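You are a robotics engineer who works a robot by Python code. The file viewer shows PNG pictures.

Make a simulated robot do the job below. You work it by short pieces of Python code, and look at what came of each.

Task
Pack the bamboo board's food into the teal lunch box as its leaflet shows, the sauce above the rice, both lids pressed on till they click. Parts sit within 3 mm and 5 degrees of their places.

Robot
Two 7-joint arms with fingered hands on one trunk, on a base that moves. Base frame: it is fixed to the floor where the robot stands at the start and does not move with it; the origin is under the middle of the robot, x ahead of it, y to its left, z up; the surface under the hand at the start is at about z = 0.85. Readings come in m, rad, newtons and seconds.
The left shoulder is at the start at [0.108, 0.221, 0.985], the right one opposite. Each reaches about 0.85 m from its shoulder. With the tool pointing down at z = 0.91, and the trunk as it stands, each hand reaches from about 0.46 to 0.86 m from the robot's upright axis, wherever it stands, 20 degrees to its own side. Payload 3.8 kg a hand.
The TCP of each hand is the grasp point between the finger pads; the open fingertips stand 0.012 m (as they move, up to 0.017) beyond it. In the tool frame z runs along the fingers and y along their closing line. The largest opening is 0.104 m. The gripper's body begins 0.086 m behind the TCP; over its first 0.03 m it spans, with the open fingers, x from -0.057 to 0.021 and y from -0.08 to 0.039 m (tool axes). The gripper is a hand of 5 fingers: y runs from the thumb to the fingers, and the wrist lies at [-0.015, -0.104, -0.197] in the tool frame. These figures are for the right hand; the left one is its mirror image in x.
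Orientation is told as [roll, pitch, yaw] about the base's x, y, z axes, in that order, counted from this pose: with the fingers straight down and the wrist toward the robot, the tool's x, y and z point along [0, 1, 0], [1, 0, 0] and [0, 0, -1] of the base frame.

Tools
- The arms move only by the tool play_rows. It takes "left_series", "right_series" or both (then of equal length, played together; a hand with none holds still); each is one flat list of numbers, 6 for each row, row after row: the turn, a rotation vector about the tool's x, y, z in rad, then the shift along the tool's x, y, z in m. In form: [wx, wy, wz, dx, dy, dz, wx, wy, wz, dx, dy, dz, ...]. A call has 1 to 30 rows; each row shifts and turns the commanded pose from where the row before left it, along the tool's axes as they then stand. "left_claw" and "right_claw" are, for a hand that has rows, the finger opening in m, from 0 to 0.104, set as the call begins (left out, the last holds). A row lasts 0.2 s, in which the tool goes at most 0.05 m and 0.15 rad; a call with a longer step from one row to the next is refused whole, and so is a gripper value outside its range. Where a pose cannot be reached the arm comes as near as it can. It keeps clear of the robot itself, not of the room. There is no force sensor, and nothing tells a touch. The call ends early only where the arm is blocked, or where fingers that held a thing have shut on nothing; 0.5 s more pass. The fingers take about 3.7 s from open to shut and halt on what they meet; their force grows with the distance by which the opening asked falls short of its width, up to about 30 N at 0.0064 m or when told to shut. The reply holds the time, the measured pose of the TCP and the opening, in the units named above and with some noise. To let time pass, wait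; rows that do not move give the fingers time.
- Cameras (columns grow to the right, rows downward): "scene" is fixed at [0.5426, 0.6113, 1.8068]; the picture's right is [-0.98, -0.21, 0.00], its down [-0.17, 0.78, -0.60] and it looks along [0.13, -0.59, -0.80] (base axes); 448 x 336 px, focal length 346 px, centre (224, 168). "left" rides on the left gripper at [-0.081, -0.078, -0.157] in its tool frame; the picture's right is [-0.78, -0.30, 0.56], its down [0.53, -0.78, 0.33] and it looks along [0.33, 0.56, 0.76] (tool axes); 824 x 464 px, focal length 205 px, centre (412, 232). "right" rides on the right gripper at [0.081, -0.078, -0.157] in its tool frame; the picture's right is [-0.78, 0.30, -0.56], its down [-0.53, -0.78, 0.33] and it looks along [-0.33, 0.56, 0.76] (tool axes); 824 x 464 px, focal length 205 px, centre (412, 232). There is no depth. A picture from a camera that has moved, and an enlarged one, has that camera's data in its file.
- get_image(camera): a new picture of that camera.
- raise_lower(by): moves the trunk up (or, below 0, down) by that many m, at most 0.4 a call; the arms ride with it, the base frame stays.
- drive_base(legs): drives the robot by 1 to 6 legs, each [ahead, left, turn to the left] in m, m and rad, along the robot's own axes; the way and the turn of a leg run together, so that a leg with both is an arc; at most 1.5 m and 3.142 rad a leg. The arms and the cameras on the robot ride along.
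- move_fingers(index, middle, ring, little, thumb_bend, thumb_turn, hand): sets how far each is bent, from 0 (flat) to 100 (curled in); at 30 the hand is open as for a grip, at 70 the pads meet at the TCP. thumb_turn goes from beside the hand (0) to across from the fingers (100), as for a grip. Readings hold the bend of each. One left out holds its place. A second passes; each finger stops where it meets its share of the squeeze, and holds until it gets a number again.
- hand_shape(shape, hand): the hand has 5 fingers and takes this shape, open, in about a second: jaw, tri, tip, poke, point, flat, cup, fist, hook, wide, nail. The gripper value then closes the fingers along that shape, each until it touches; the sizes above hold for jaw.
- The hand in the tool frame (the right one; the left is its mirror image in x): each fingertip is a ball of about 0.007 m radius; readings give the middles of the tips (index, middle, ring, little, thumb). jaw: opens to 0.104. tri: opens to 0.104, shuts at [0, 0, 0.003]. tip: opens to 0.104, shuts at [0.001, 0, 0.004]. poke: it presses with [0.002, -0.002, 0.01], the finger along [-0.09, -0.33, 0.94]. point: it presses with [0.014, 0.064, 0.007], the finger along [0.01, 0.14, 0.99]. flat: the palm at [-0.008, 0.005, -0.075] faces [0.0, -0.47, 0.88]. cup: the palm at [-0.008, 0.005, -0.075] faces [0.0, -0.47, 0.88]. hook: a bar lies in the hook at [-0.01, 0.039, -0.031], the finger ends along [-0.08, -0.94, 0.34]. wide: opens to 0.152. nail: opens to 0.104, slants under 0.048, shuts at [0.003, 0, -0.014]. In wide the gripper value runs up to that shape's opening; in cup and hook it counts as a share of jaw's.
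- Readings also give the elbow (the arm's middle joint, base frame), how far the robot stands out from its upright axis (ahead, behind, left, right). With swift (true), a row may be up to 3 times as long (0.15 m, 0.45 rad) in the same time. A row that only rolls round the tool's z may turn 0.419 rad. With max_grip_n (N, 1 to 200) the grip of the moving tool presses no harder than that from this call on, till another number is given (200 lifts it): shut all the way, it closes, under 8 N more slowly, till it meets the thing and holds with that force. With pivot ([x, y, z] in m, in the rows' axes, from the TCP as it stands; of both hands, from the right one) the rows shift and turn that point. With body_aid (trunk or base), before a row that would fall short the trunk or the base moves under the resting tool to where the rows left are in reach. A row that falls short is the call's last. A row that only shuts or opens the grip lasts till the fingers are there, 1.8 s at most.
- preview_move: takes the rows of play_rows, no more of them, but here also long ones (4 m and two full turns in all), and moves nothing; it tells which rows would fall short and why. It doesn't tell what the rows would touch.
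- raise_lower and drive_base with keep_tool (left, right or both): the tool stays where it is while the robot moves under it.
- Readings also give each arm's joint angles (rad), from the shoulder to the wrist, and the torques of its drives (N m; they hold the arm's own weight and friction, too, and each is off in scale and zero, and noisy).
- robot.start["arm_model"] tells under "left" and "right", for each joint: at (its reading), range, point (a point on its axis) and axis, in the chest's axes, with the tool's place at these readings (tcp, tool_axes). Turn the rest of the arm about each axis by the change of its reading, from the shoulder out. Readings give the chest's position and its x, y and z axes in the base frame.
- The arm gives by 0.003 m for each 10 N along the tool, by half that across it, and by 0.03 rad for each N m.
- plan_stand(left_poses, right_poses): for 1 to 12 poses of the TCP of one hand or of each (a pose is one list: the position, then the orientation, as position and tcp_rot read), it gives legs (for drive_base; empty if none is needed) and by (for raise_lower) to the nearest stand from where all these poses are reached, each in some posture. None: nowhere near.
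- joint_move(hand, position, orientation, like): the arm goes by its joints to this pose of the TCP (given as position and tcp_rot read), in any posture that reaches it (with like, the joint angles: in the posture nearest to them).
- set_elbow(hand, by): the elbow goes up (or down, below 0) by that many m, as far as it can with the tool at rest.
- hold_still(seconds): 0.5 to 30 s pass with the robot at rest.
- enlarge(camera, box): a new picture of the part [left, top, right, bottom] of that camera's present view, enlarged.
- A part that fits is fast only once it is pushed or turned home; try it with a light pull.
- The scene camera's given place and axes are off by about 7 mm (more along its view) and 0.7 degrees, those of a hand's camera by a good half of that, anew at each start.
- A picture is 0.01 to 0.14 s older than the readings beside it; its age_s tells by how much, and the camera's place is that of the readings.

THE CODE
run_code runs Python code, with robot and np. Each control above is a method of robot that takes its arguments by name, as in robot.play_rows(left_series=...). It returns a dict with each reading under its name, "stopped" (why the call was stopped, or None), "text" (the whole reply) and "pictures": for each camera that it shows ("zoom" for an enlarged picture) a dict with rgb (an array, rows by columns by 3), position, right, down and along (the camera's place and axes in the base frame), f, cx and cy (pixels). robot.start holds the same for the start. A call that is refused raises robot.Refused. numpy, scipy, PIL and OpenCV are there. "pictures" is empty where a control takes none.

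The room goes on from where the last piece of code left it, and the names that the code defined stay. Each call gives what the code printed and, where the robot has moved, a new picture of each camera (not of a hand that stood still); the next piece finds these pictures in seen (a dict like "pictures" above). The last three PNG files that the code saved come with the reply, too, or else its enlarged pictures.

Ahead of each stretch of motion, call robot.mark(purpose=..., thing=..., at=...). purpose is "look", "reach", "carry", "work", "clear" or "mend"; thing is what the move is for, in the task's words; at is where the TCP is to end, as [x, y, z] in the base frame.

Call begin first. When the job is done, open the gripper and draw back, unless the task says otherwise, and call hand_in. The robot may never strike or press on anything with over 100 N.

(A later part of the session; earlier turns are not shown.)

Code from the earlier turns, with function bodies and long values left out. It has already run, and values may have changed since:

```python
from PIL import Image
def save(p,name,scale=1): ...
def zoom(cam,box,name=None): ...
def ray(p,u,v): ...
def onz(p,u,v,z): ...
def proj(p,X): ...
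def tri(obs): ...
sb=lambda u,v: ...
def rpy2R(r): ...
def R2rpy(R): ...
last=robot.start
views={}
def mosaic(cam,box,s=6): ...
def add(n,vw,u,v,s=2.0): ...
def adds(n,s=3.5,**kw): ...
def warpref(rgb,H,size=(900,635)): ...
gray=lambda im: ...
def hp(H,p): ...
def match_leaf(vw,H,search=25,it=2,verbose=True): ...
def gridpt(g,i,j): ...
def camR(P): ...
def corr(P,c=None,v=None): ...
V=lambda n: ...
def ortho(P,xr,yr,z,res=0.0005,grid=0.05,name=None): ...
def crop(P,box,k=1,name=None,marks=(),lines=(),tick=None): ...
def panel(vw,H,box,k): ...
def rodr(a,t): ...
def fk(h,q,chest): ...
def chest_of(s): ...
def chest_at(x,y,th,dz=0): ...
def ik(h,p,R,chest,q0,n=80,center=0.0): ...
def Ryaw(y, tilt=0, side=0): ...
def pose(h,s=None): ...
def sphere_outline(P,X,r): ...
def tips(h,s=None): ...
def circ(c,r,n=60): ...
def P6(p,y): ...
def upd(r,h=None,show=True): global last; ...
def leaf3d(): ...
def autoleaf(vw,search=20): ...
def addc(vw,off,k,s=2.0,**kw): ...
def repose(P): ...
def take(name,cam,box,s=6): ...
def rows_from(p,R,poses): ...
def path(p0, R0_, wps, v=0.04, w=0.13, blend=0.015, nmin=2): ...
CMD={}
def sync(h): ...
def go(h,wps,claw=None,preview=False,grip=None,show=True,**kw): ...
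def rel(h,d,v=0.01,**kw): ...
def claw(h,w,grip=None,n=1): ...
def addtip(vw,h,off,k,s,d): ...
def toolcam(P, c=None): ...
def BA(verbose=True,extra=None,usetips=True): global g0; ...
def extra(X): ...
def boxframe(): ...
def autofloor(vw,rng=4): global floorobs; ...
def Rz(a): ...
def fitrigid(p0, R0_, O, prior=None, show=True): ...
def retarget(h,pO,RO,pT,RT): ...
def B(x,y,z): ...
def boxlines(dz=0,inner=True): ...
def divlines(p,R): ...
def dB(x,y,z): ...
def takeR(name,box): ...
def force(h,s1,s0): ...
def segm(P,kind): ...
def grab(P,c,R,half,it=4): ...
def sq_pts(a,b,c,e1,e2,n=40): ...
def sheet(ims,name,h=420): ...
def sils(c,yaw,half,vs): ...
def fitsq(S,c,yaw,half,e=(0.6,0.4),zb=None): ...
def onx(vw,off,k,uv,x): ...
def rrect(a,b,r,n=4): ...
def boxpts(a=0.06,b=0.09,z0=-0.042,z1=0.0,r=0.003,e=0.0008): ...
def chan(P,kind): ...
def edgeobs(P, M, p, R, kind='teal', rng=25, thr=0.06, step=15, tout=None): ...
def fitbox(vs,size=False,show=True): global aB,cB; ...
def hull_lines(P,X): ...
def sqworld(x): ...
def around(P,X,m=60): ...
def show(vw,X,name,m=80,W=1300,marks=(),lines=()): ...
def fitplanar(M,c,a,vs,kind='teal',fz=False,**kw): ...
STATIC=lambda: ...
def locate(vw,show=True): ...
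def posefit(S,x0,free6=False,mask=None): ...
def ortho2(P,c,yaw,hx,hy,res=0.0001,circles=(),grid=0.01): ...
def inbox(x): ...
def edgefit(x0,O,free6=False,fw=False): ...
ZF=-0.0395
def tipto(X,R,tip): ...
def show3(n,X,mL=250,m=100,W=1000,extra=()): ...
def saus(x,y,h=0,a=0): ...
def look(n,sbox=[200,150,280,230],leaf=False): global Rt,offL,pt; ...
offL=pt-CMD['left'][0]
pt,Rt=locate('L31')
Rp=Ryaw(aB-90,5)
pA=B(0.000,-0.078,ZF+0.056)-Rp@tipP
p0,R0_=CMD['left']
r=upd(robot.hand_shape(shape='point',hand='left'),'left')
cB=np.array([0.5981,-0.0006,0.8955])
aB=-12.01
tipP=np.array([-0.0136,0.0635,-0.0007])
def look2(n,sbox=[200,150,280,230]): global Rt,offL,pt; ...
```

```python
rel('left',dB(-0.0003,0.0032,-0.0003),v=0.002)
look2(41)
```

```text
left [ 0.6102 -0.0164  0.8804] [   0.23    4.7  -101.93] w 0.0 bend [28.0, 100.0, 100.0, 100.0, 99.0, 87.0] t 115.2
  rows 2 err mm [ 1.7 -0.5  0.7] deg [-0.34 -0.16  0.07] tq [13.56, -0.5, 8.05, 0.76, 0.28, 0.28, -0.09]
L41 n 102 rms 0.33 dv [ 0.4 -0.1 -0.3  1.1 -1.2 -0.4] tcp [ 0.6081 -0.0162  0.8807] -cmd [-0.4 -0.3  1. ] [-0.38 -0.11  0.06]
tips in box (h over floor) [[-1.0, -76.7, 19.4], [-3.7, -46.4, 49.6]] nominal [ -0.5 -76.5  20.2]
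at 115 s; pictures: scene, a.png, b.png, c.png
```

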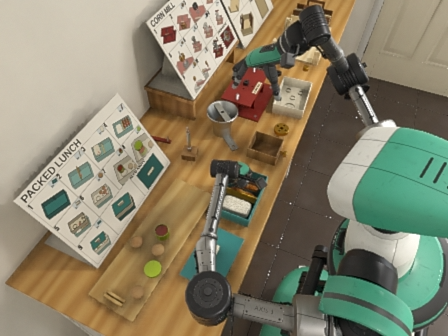

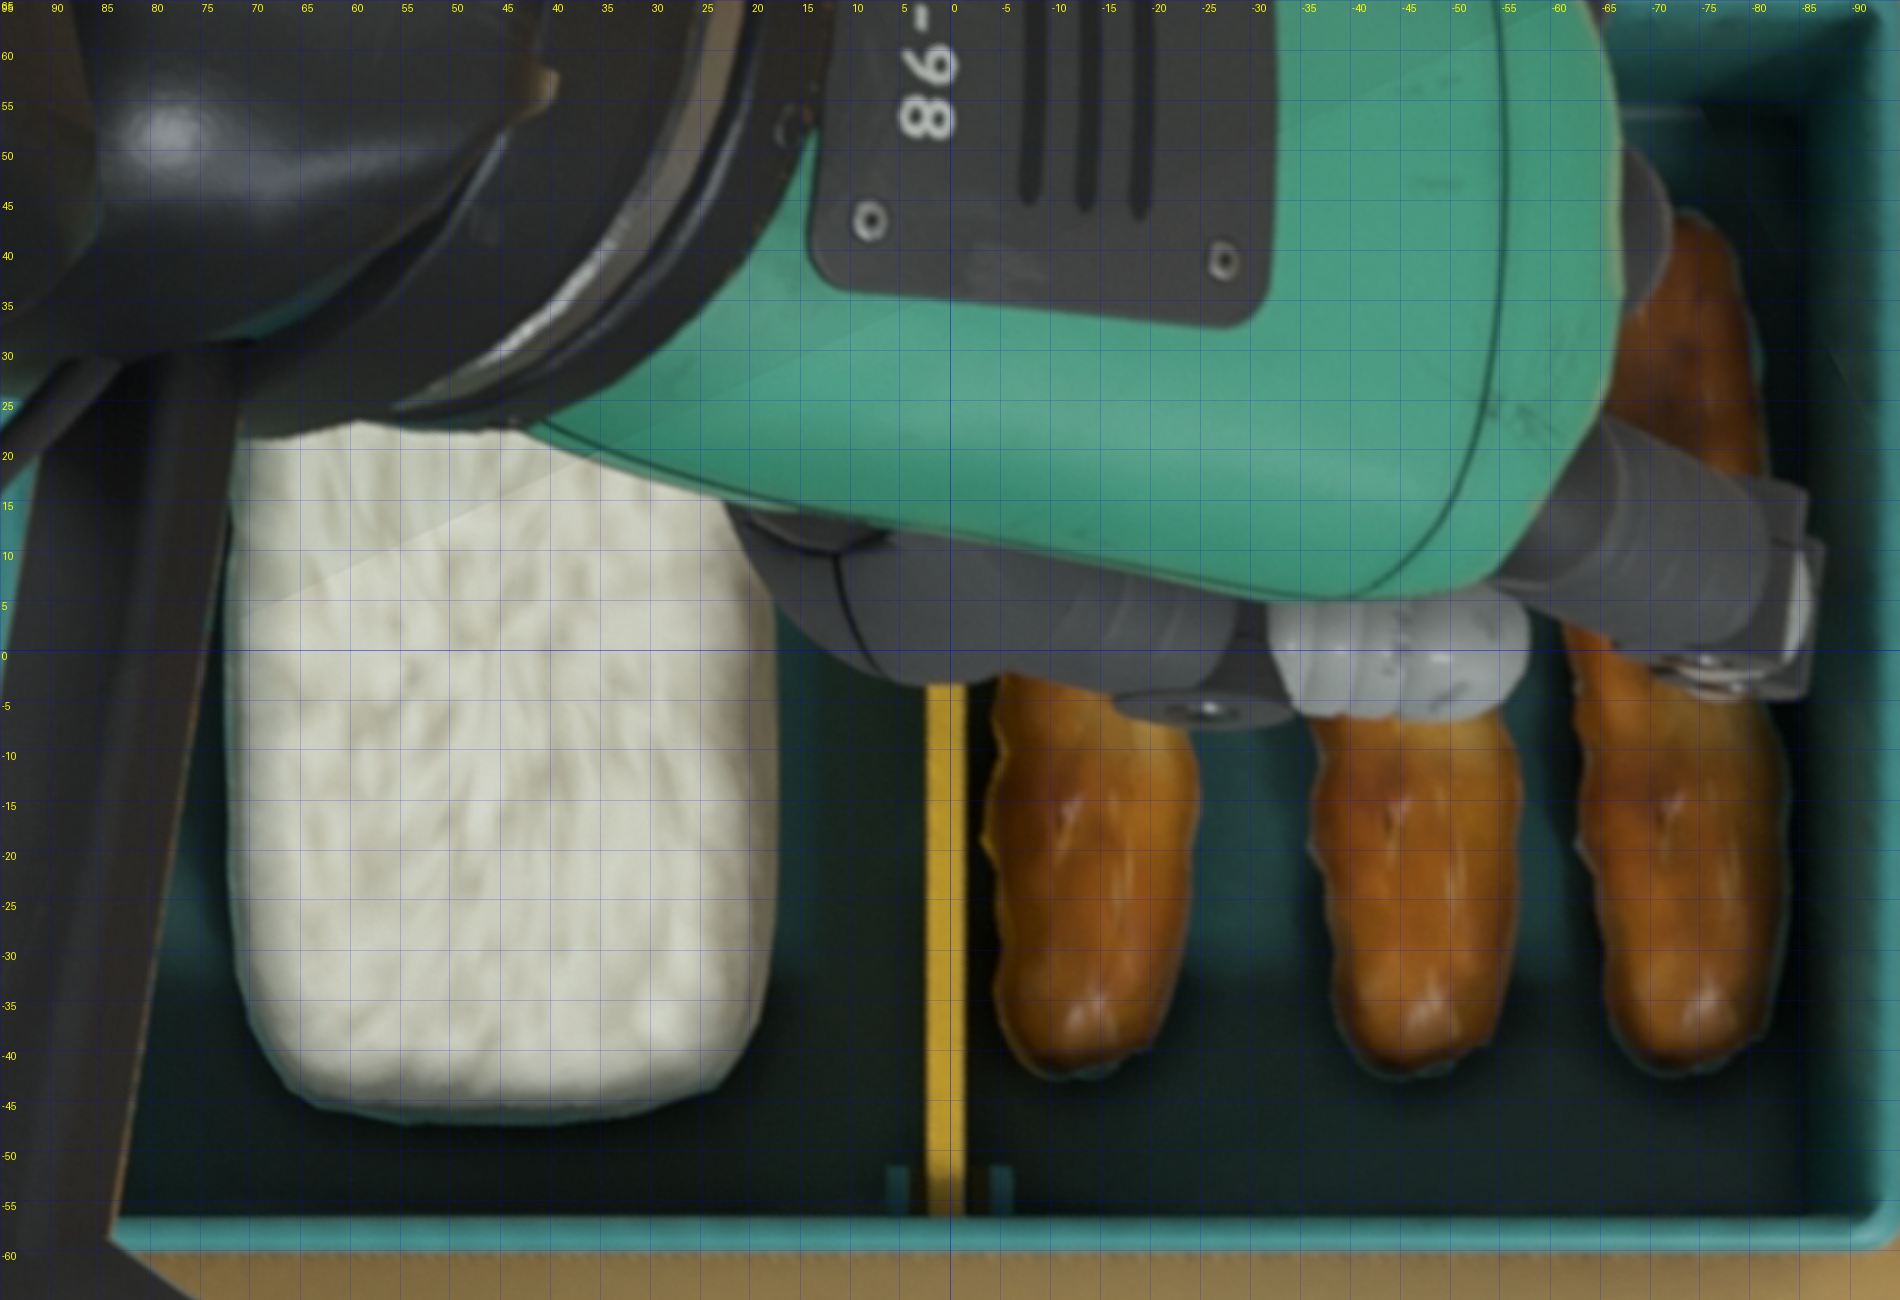

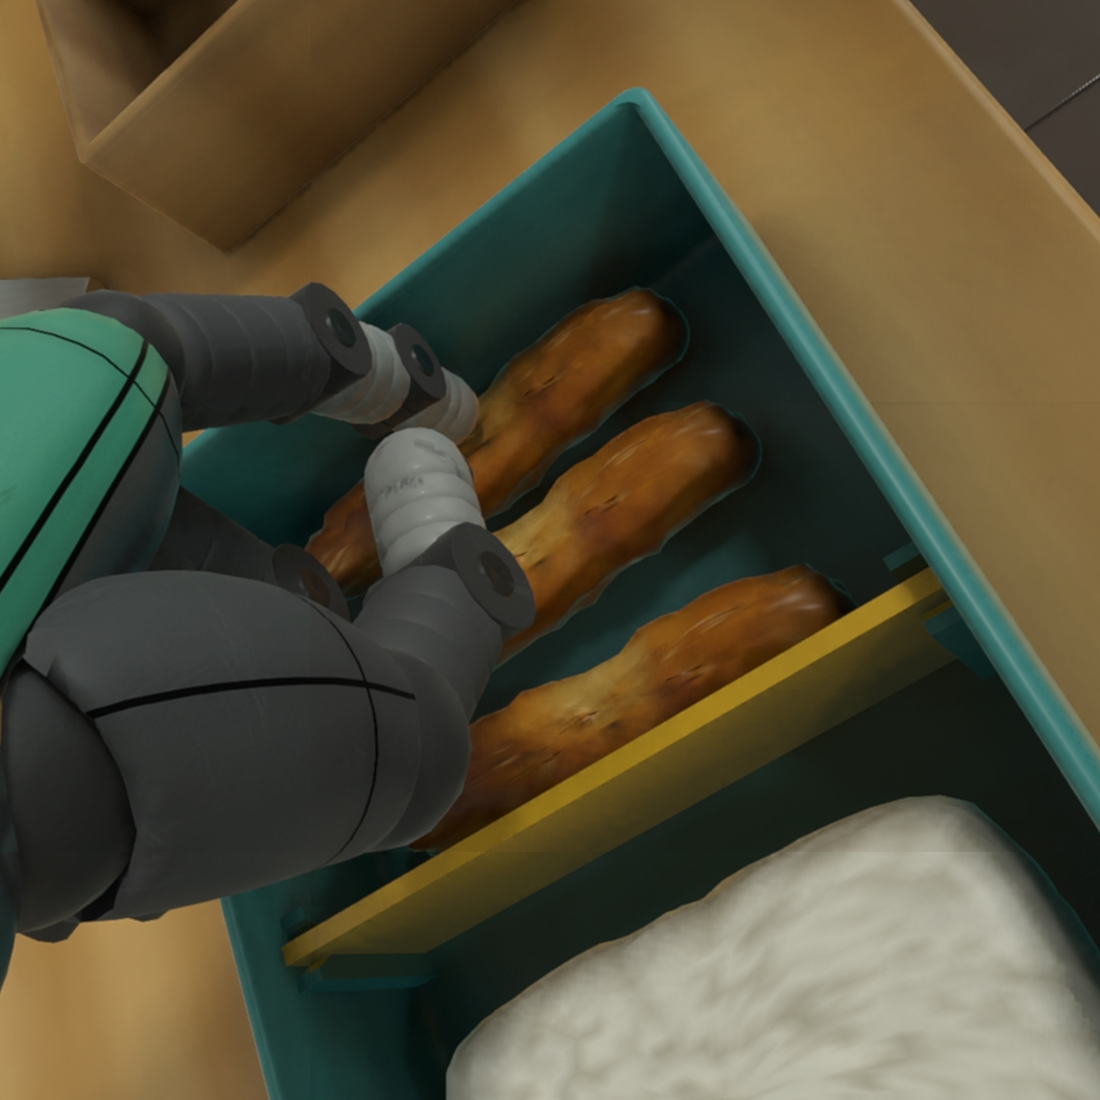

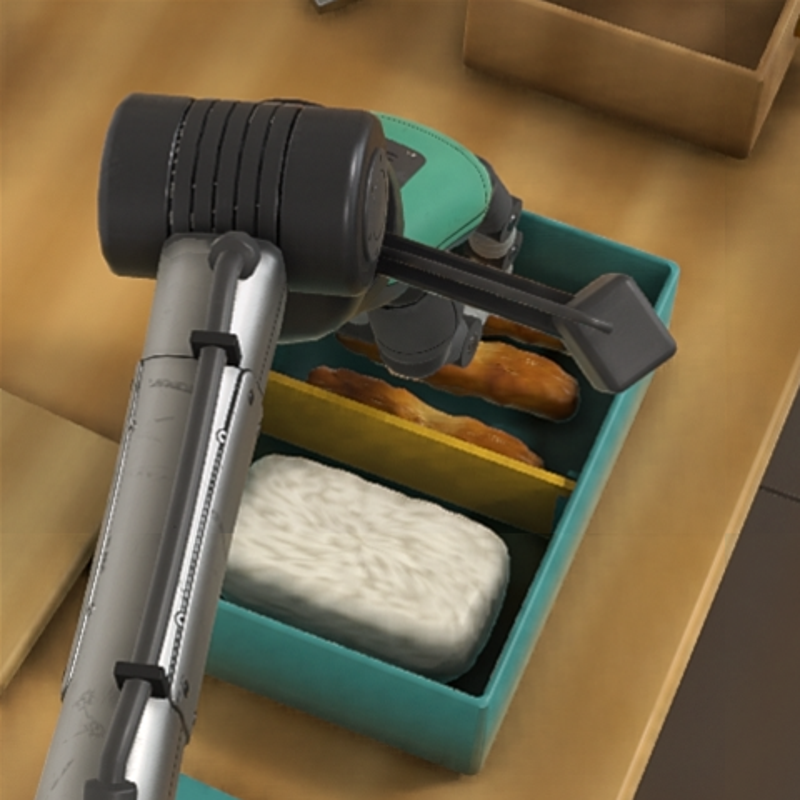

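```python
Rq=Ryaw(aB-90,17)
p0,_=CMD['left']
pS=B(0,-0.0097,ZF+0.0255)-Rq@tipP
robot.mark(purpose='mend',thing='first sausage',at=(B(0,-0.015,ZF+0.0195)-Rq@tipP).tolist())
wp=[(p0+dB(0,0.0009,0),Rp,0.002),(p0+dB(0,0.0009,0.008),Rp,0.005),(B(0,-0.045,ZF+0.042)-Ryaw(aB-90,12)@tipP,Ryaw(aB-90,12),0.025),(B(0,-0.0115,ZF+0.042)-Rq@tipP,Rq,0.025),(pS,Rq,0.007)]
go('left',wp,blend=0.003,preview=True)
go('left',wp,blend=0.003)
look2(42)
```

```text
9 rows; every row is in reach
left fingertips at the last pose, as now bent (base frame): [[0.596, -0.009, 0.881], [0.63, 0.036, 0.957], [0.645, 0.034, 0.963], [0.657, 0.029, 0.967], [0.598, 0.014, 0.917]]
left [0.6233 0.0475 0.9002] [   0.11   17.02 -101.81] w 0.0 bend [28.0, 100.0, 100.0, 100.0, 99.0, 87.0] t 117.4
  rows 9 err mm [1.2 0.8 0.8] deg [-0.01 -0.11  0.16] tq [13.8, 0.08, 8.76, 0.25, 0.15, 0.32, -0.11]
L42 n 133 rms 0.23 dv [ 0.1  0.6  1.9  0.7 -0.3  0.3] tcp [0.6226 0.0476 0.8996] -cmd [0.5 0.9 0.3] [ 0.02 -0.12  0.07]
tips in box (h over floor) [[-0.9, -7.5, 25.4], [-2.8, 14.4, 60.9]] nominal [ 0.4 -8.7 25.7]
at 117 s; pictures: scene, left, a.png, b.png, c.png
```

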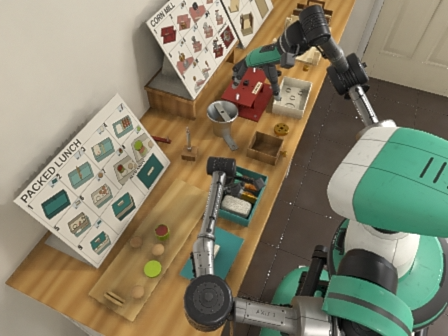

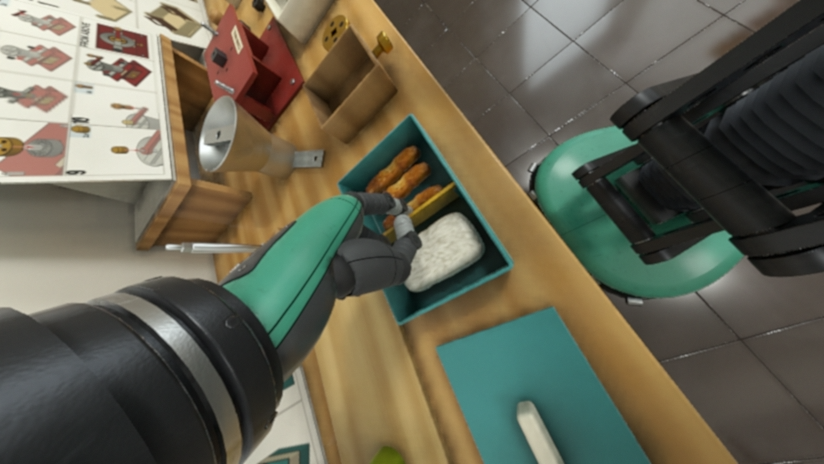

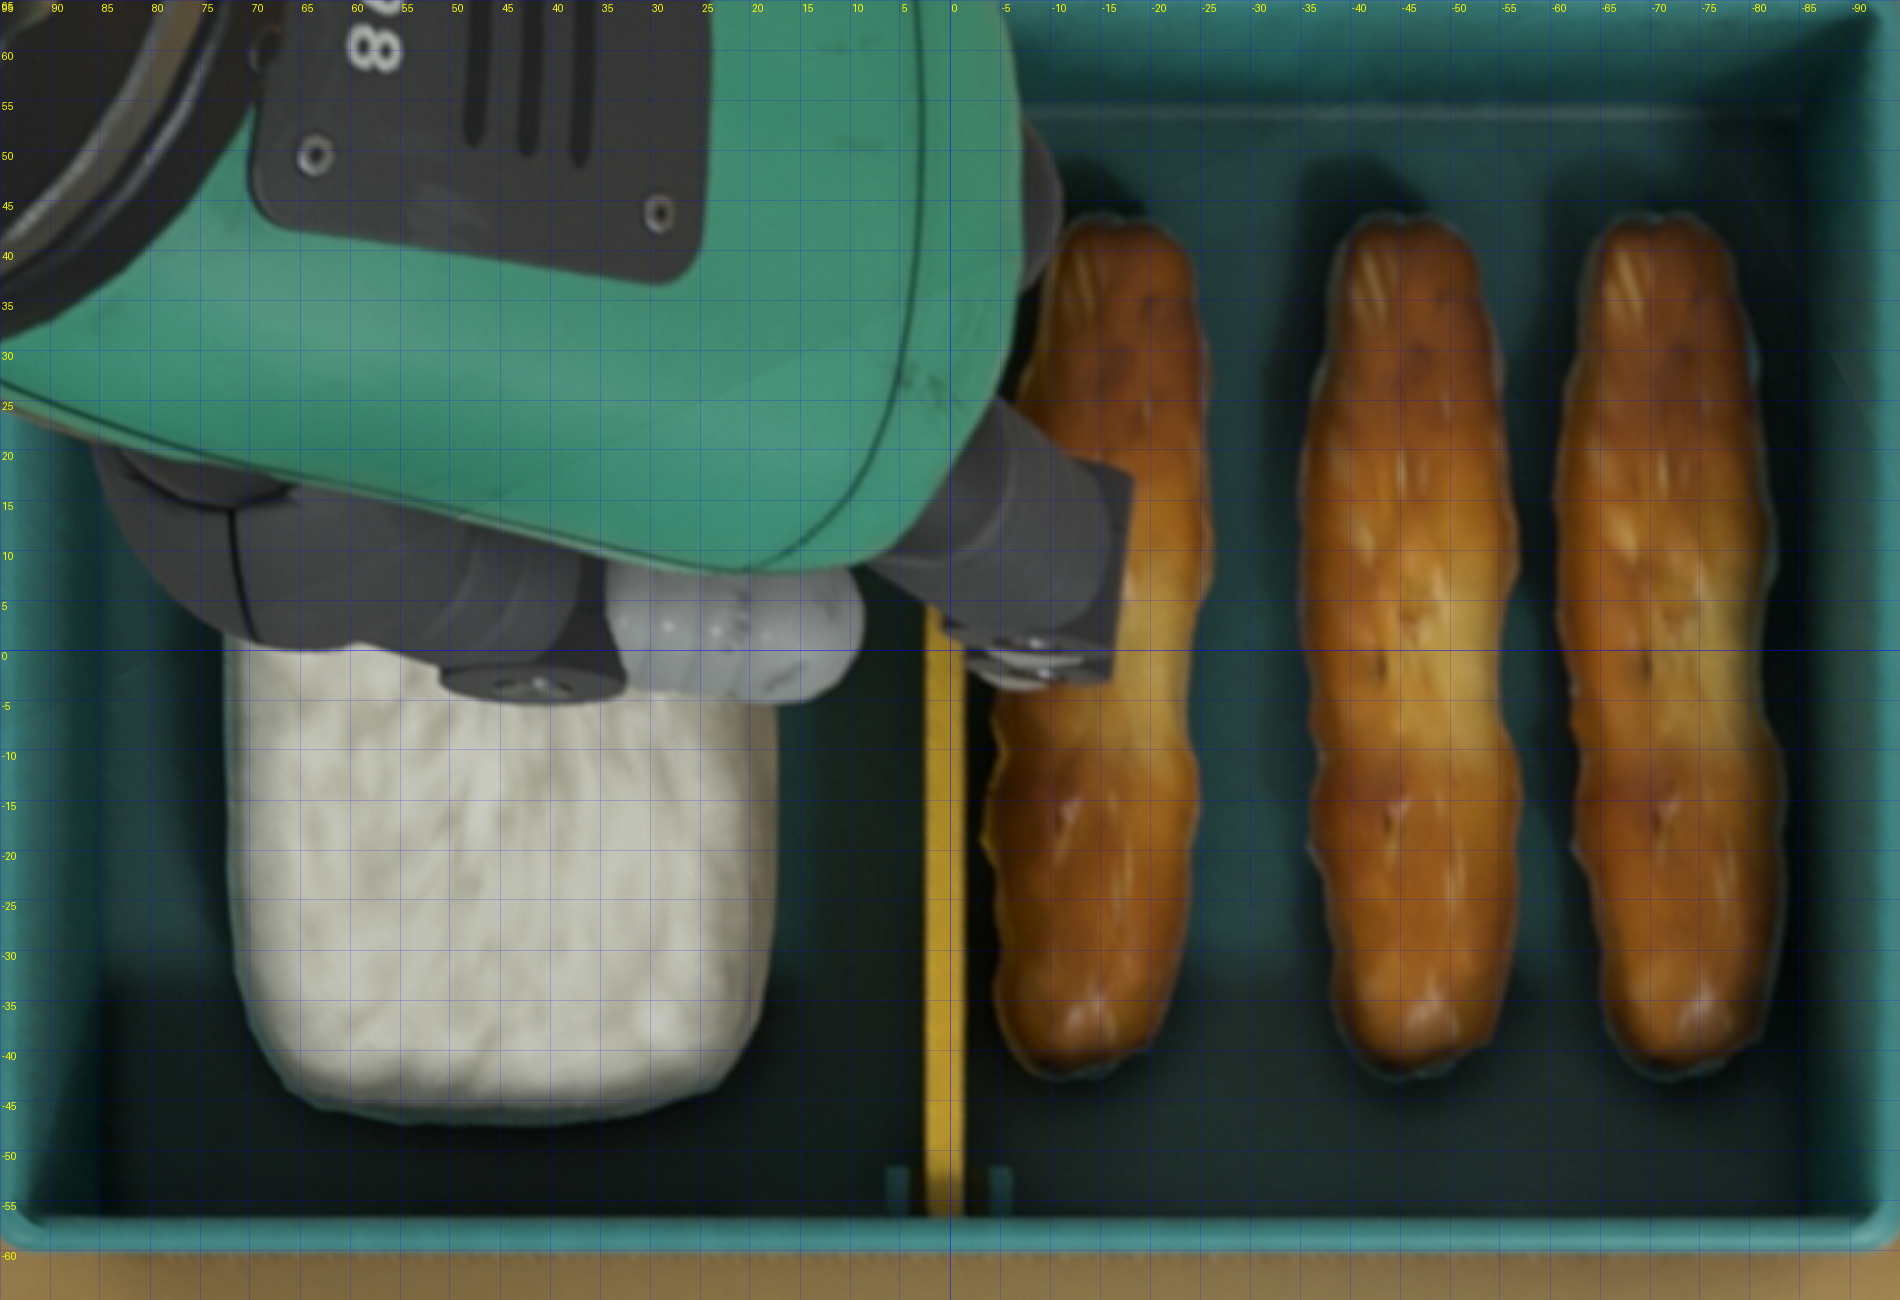

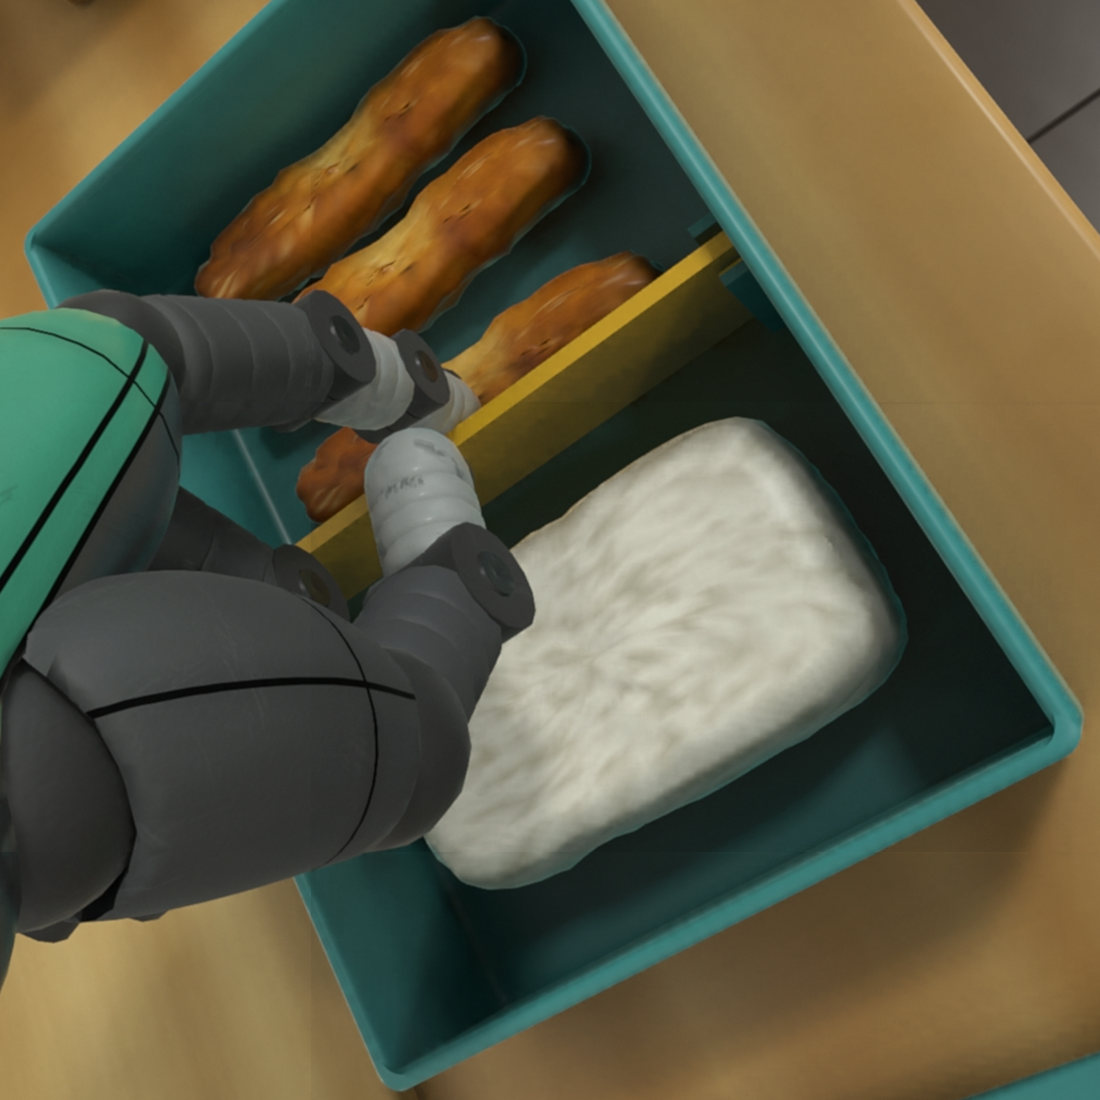

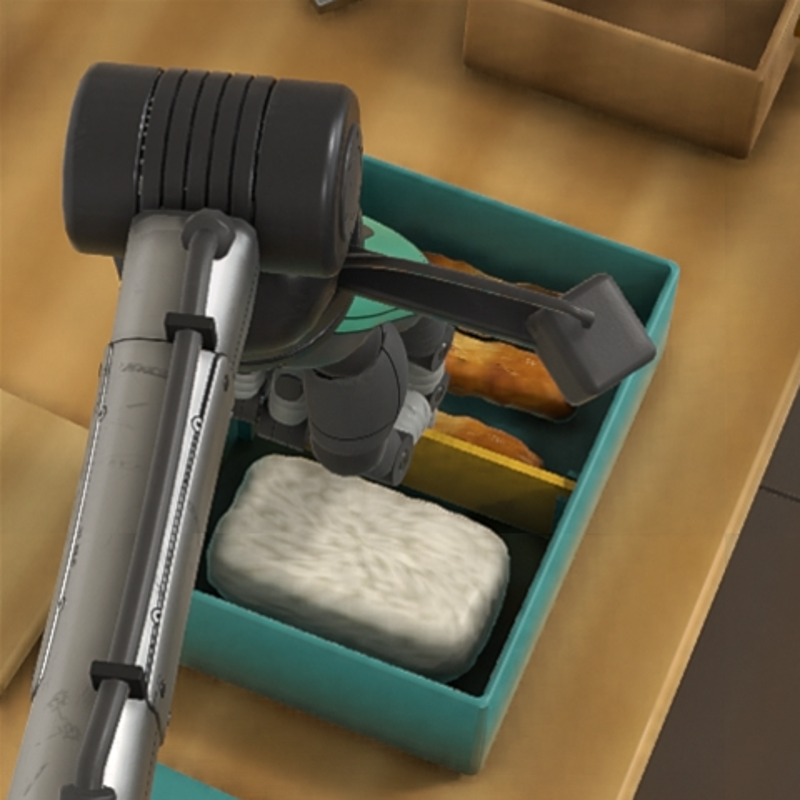

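```python
p0,_=CMD['left']
go('left',[(p0+dB(-0.002,-0.0006,-0.0058),Rq,0.003),(p0+dB(-0.002,-0.003,-0.0058),Rq,0.002)],blend=0.0005)
look2(43)
```

```text
left [0.6194 0.0464 0.8952] [   0.17   16.67 -101.87] w 0.0959 bend [30.0, 100.0, 100.0, 100.0, 99.0, 87.0] t 118.6
  rows 4 err mm [-0.1  2.2  1.6] deg [-0.35 -0.09  0.09] tq [12.44, -0.45, 7.8, 0.29, 0.16, 0.41, -0.1]
L43 n 128 rms 0.34 dv [-0.   0.   1.5 -0.1 -1.1  0.7] tcp [0.6187 0.0449 0.8947] -cmd [-0.8  0.7  1.2] [-0.31 -0.09  0.04]
tips in box (h over floor) [[-3.3, -9.2, 20.5], [-6.0, 11.0, 56.2]] nominal [ -2.8 -12.3  21.1]
at 119 s; pictures: scene, left, a.png, b.png, c.png
```

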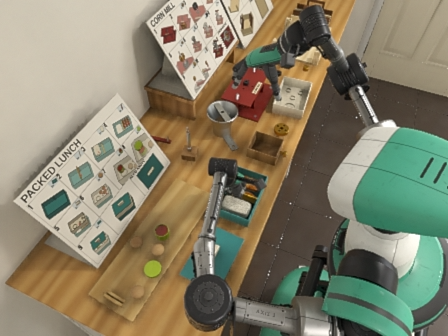

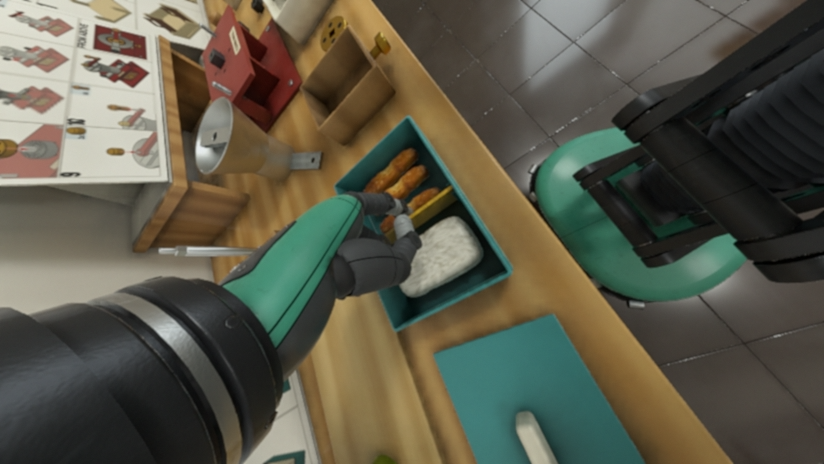

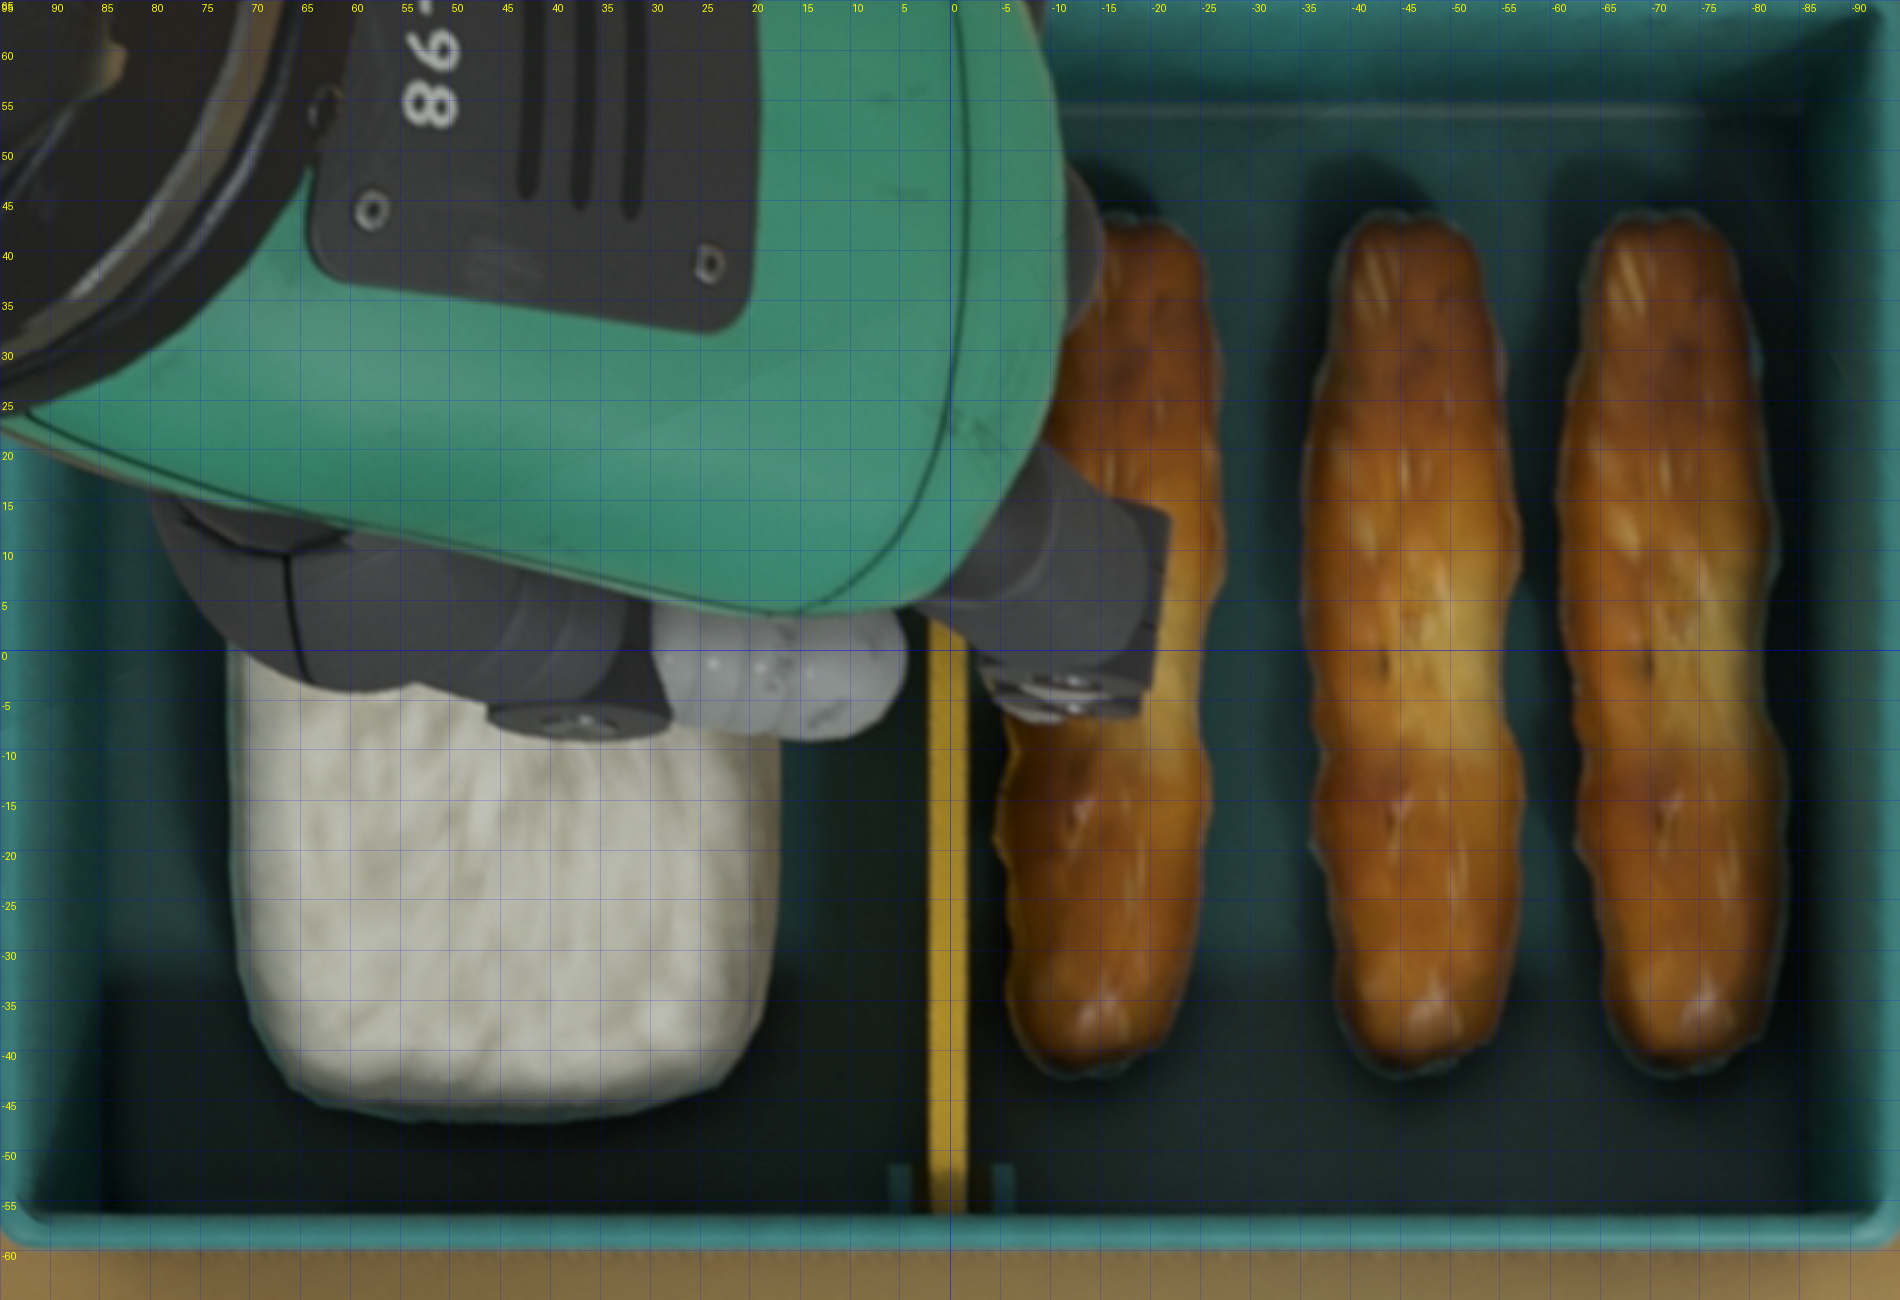

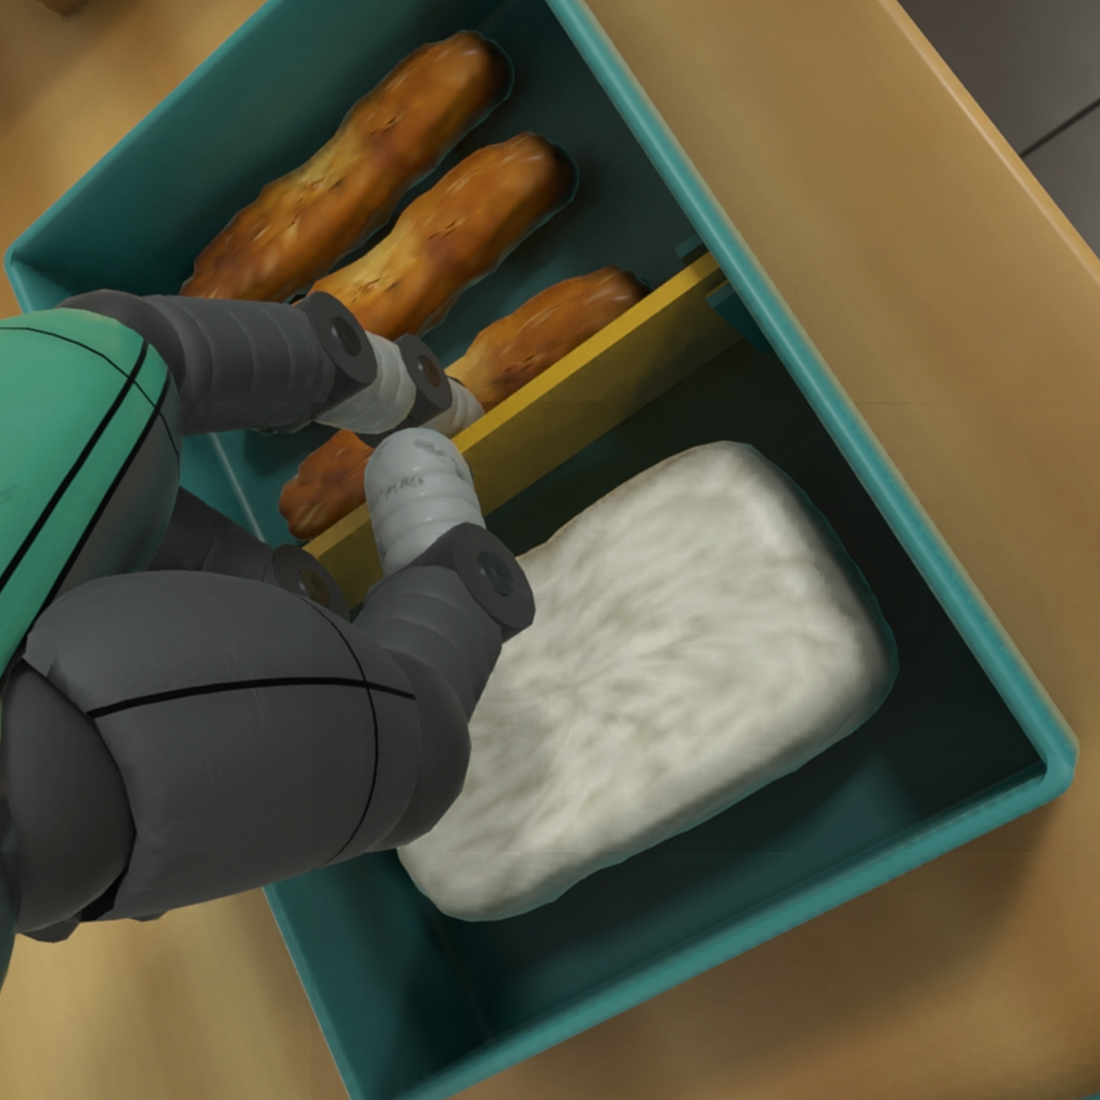

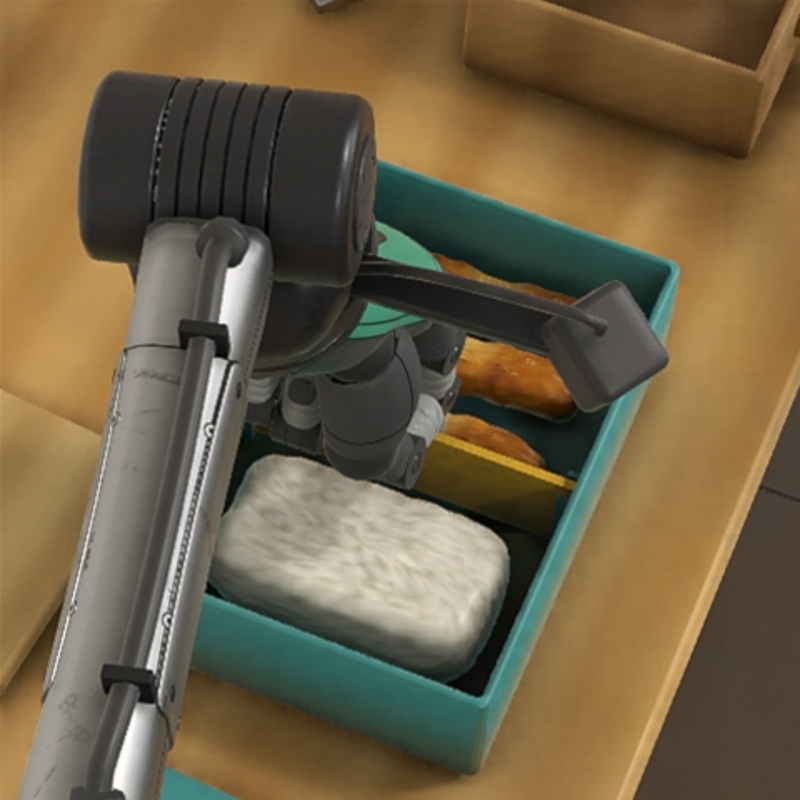

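```python
cB=cB+dB(0.0002,-0.0003,0)
p0,_=CMD['left']
pN=B(-0.026,-0.0100,ZF+0.0203)-Rq@tipP
go('left',[(p0+dB(0,-0.0012,0),Rq,0.002),(p0+dB(0,-0.0012,0.007),Rq,0.004),(pN+dB(0,-0.001,0.0065),Rq,0.015),(pN,Rq,0.003)],blend=0.001)
look2(44)
```

```text
left [0.597  0.051  0.8956] [   0.06   16.96 -101.81] w 0.0959 bend [29.0, 100.0, 100.0, 100.0, 99.0, 87.0] t 120.5
  rows 7 err mm [ 0.3 -0.5  1.4] deg [-0.05 -0.05  0.18] tq [12.95, 0.04, 8.55, 0.12, 0.17, 0.41, -0.09]
L44 n 104 rms 0.18 dv [-0.4  0.1  0.3 -0.2 -0.3  0.6] tcp [0.5968 0.0507 0.8951] -cmd [ 0.1 -0.7  0.9] [-0.06 -0.08  0.15]
tips in box (h over floor) [[-26.0, -9.5, 21.1], [-28.8, 12.4, 56.4]] nominal [-25.5 -10.8  21.2]
at 121 s; pictures: scene, left, a.png, b.png, c.png
```

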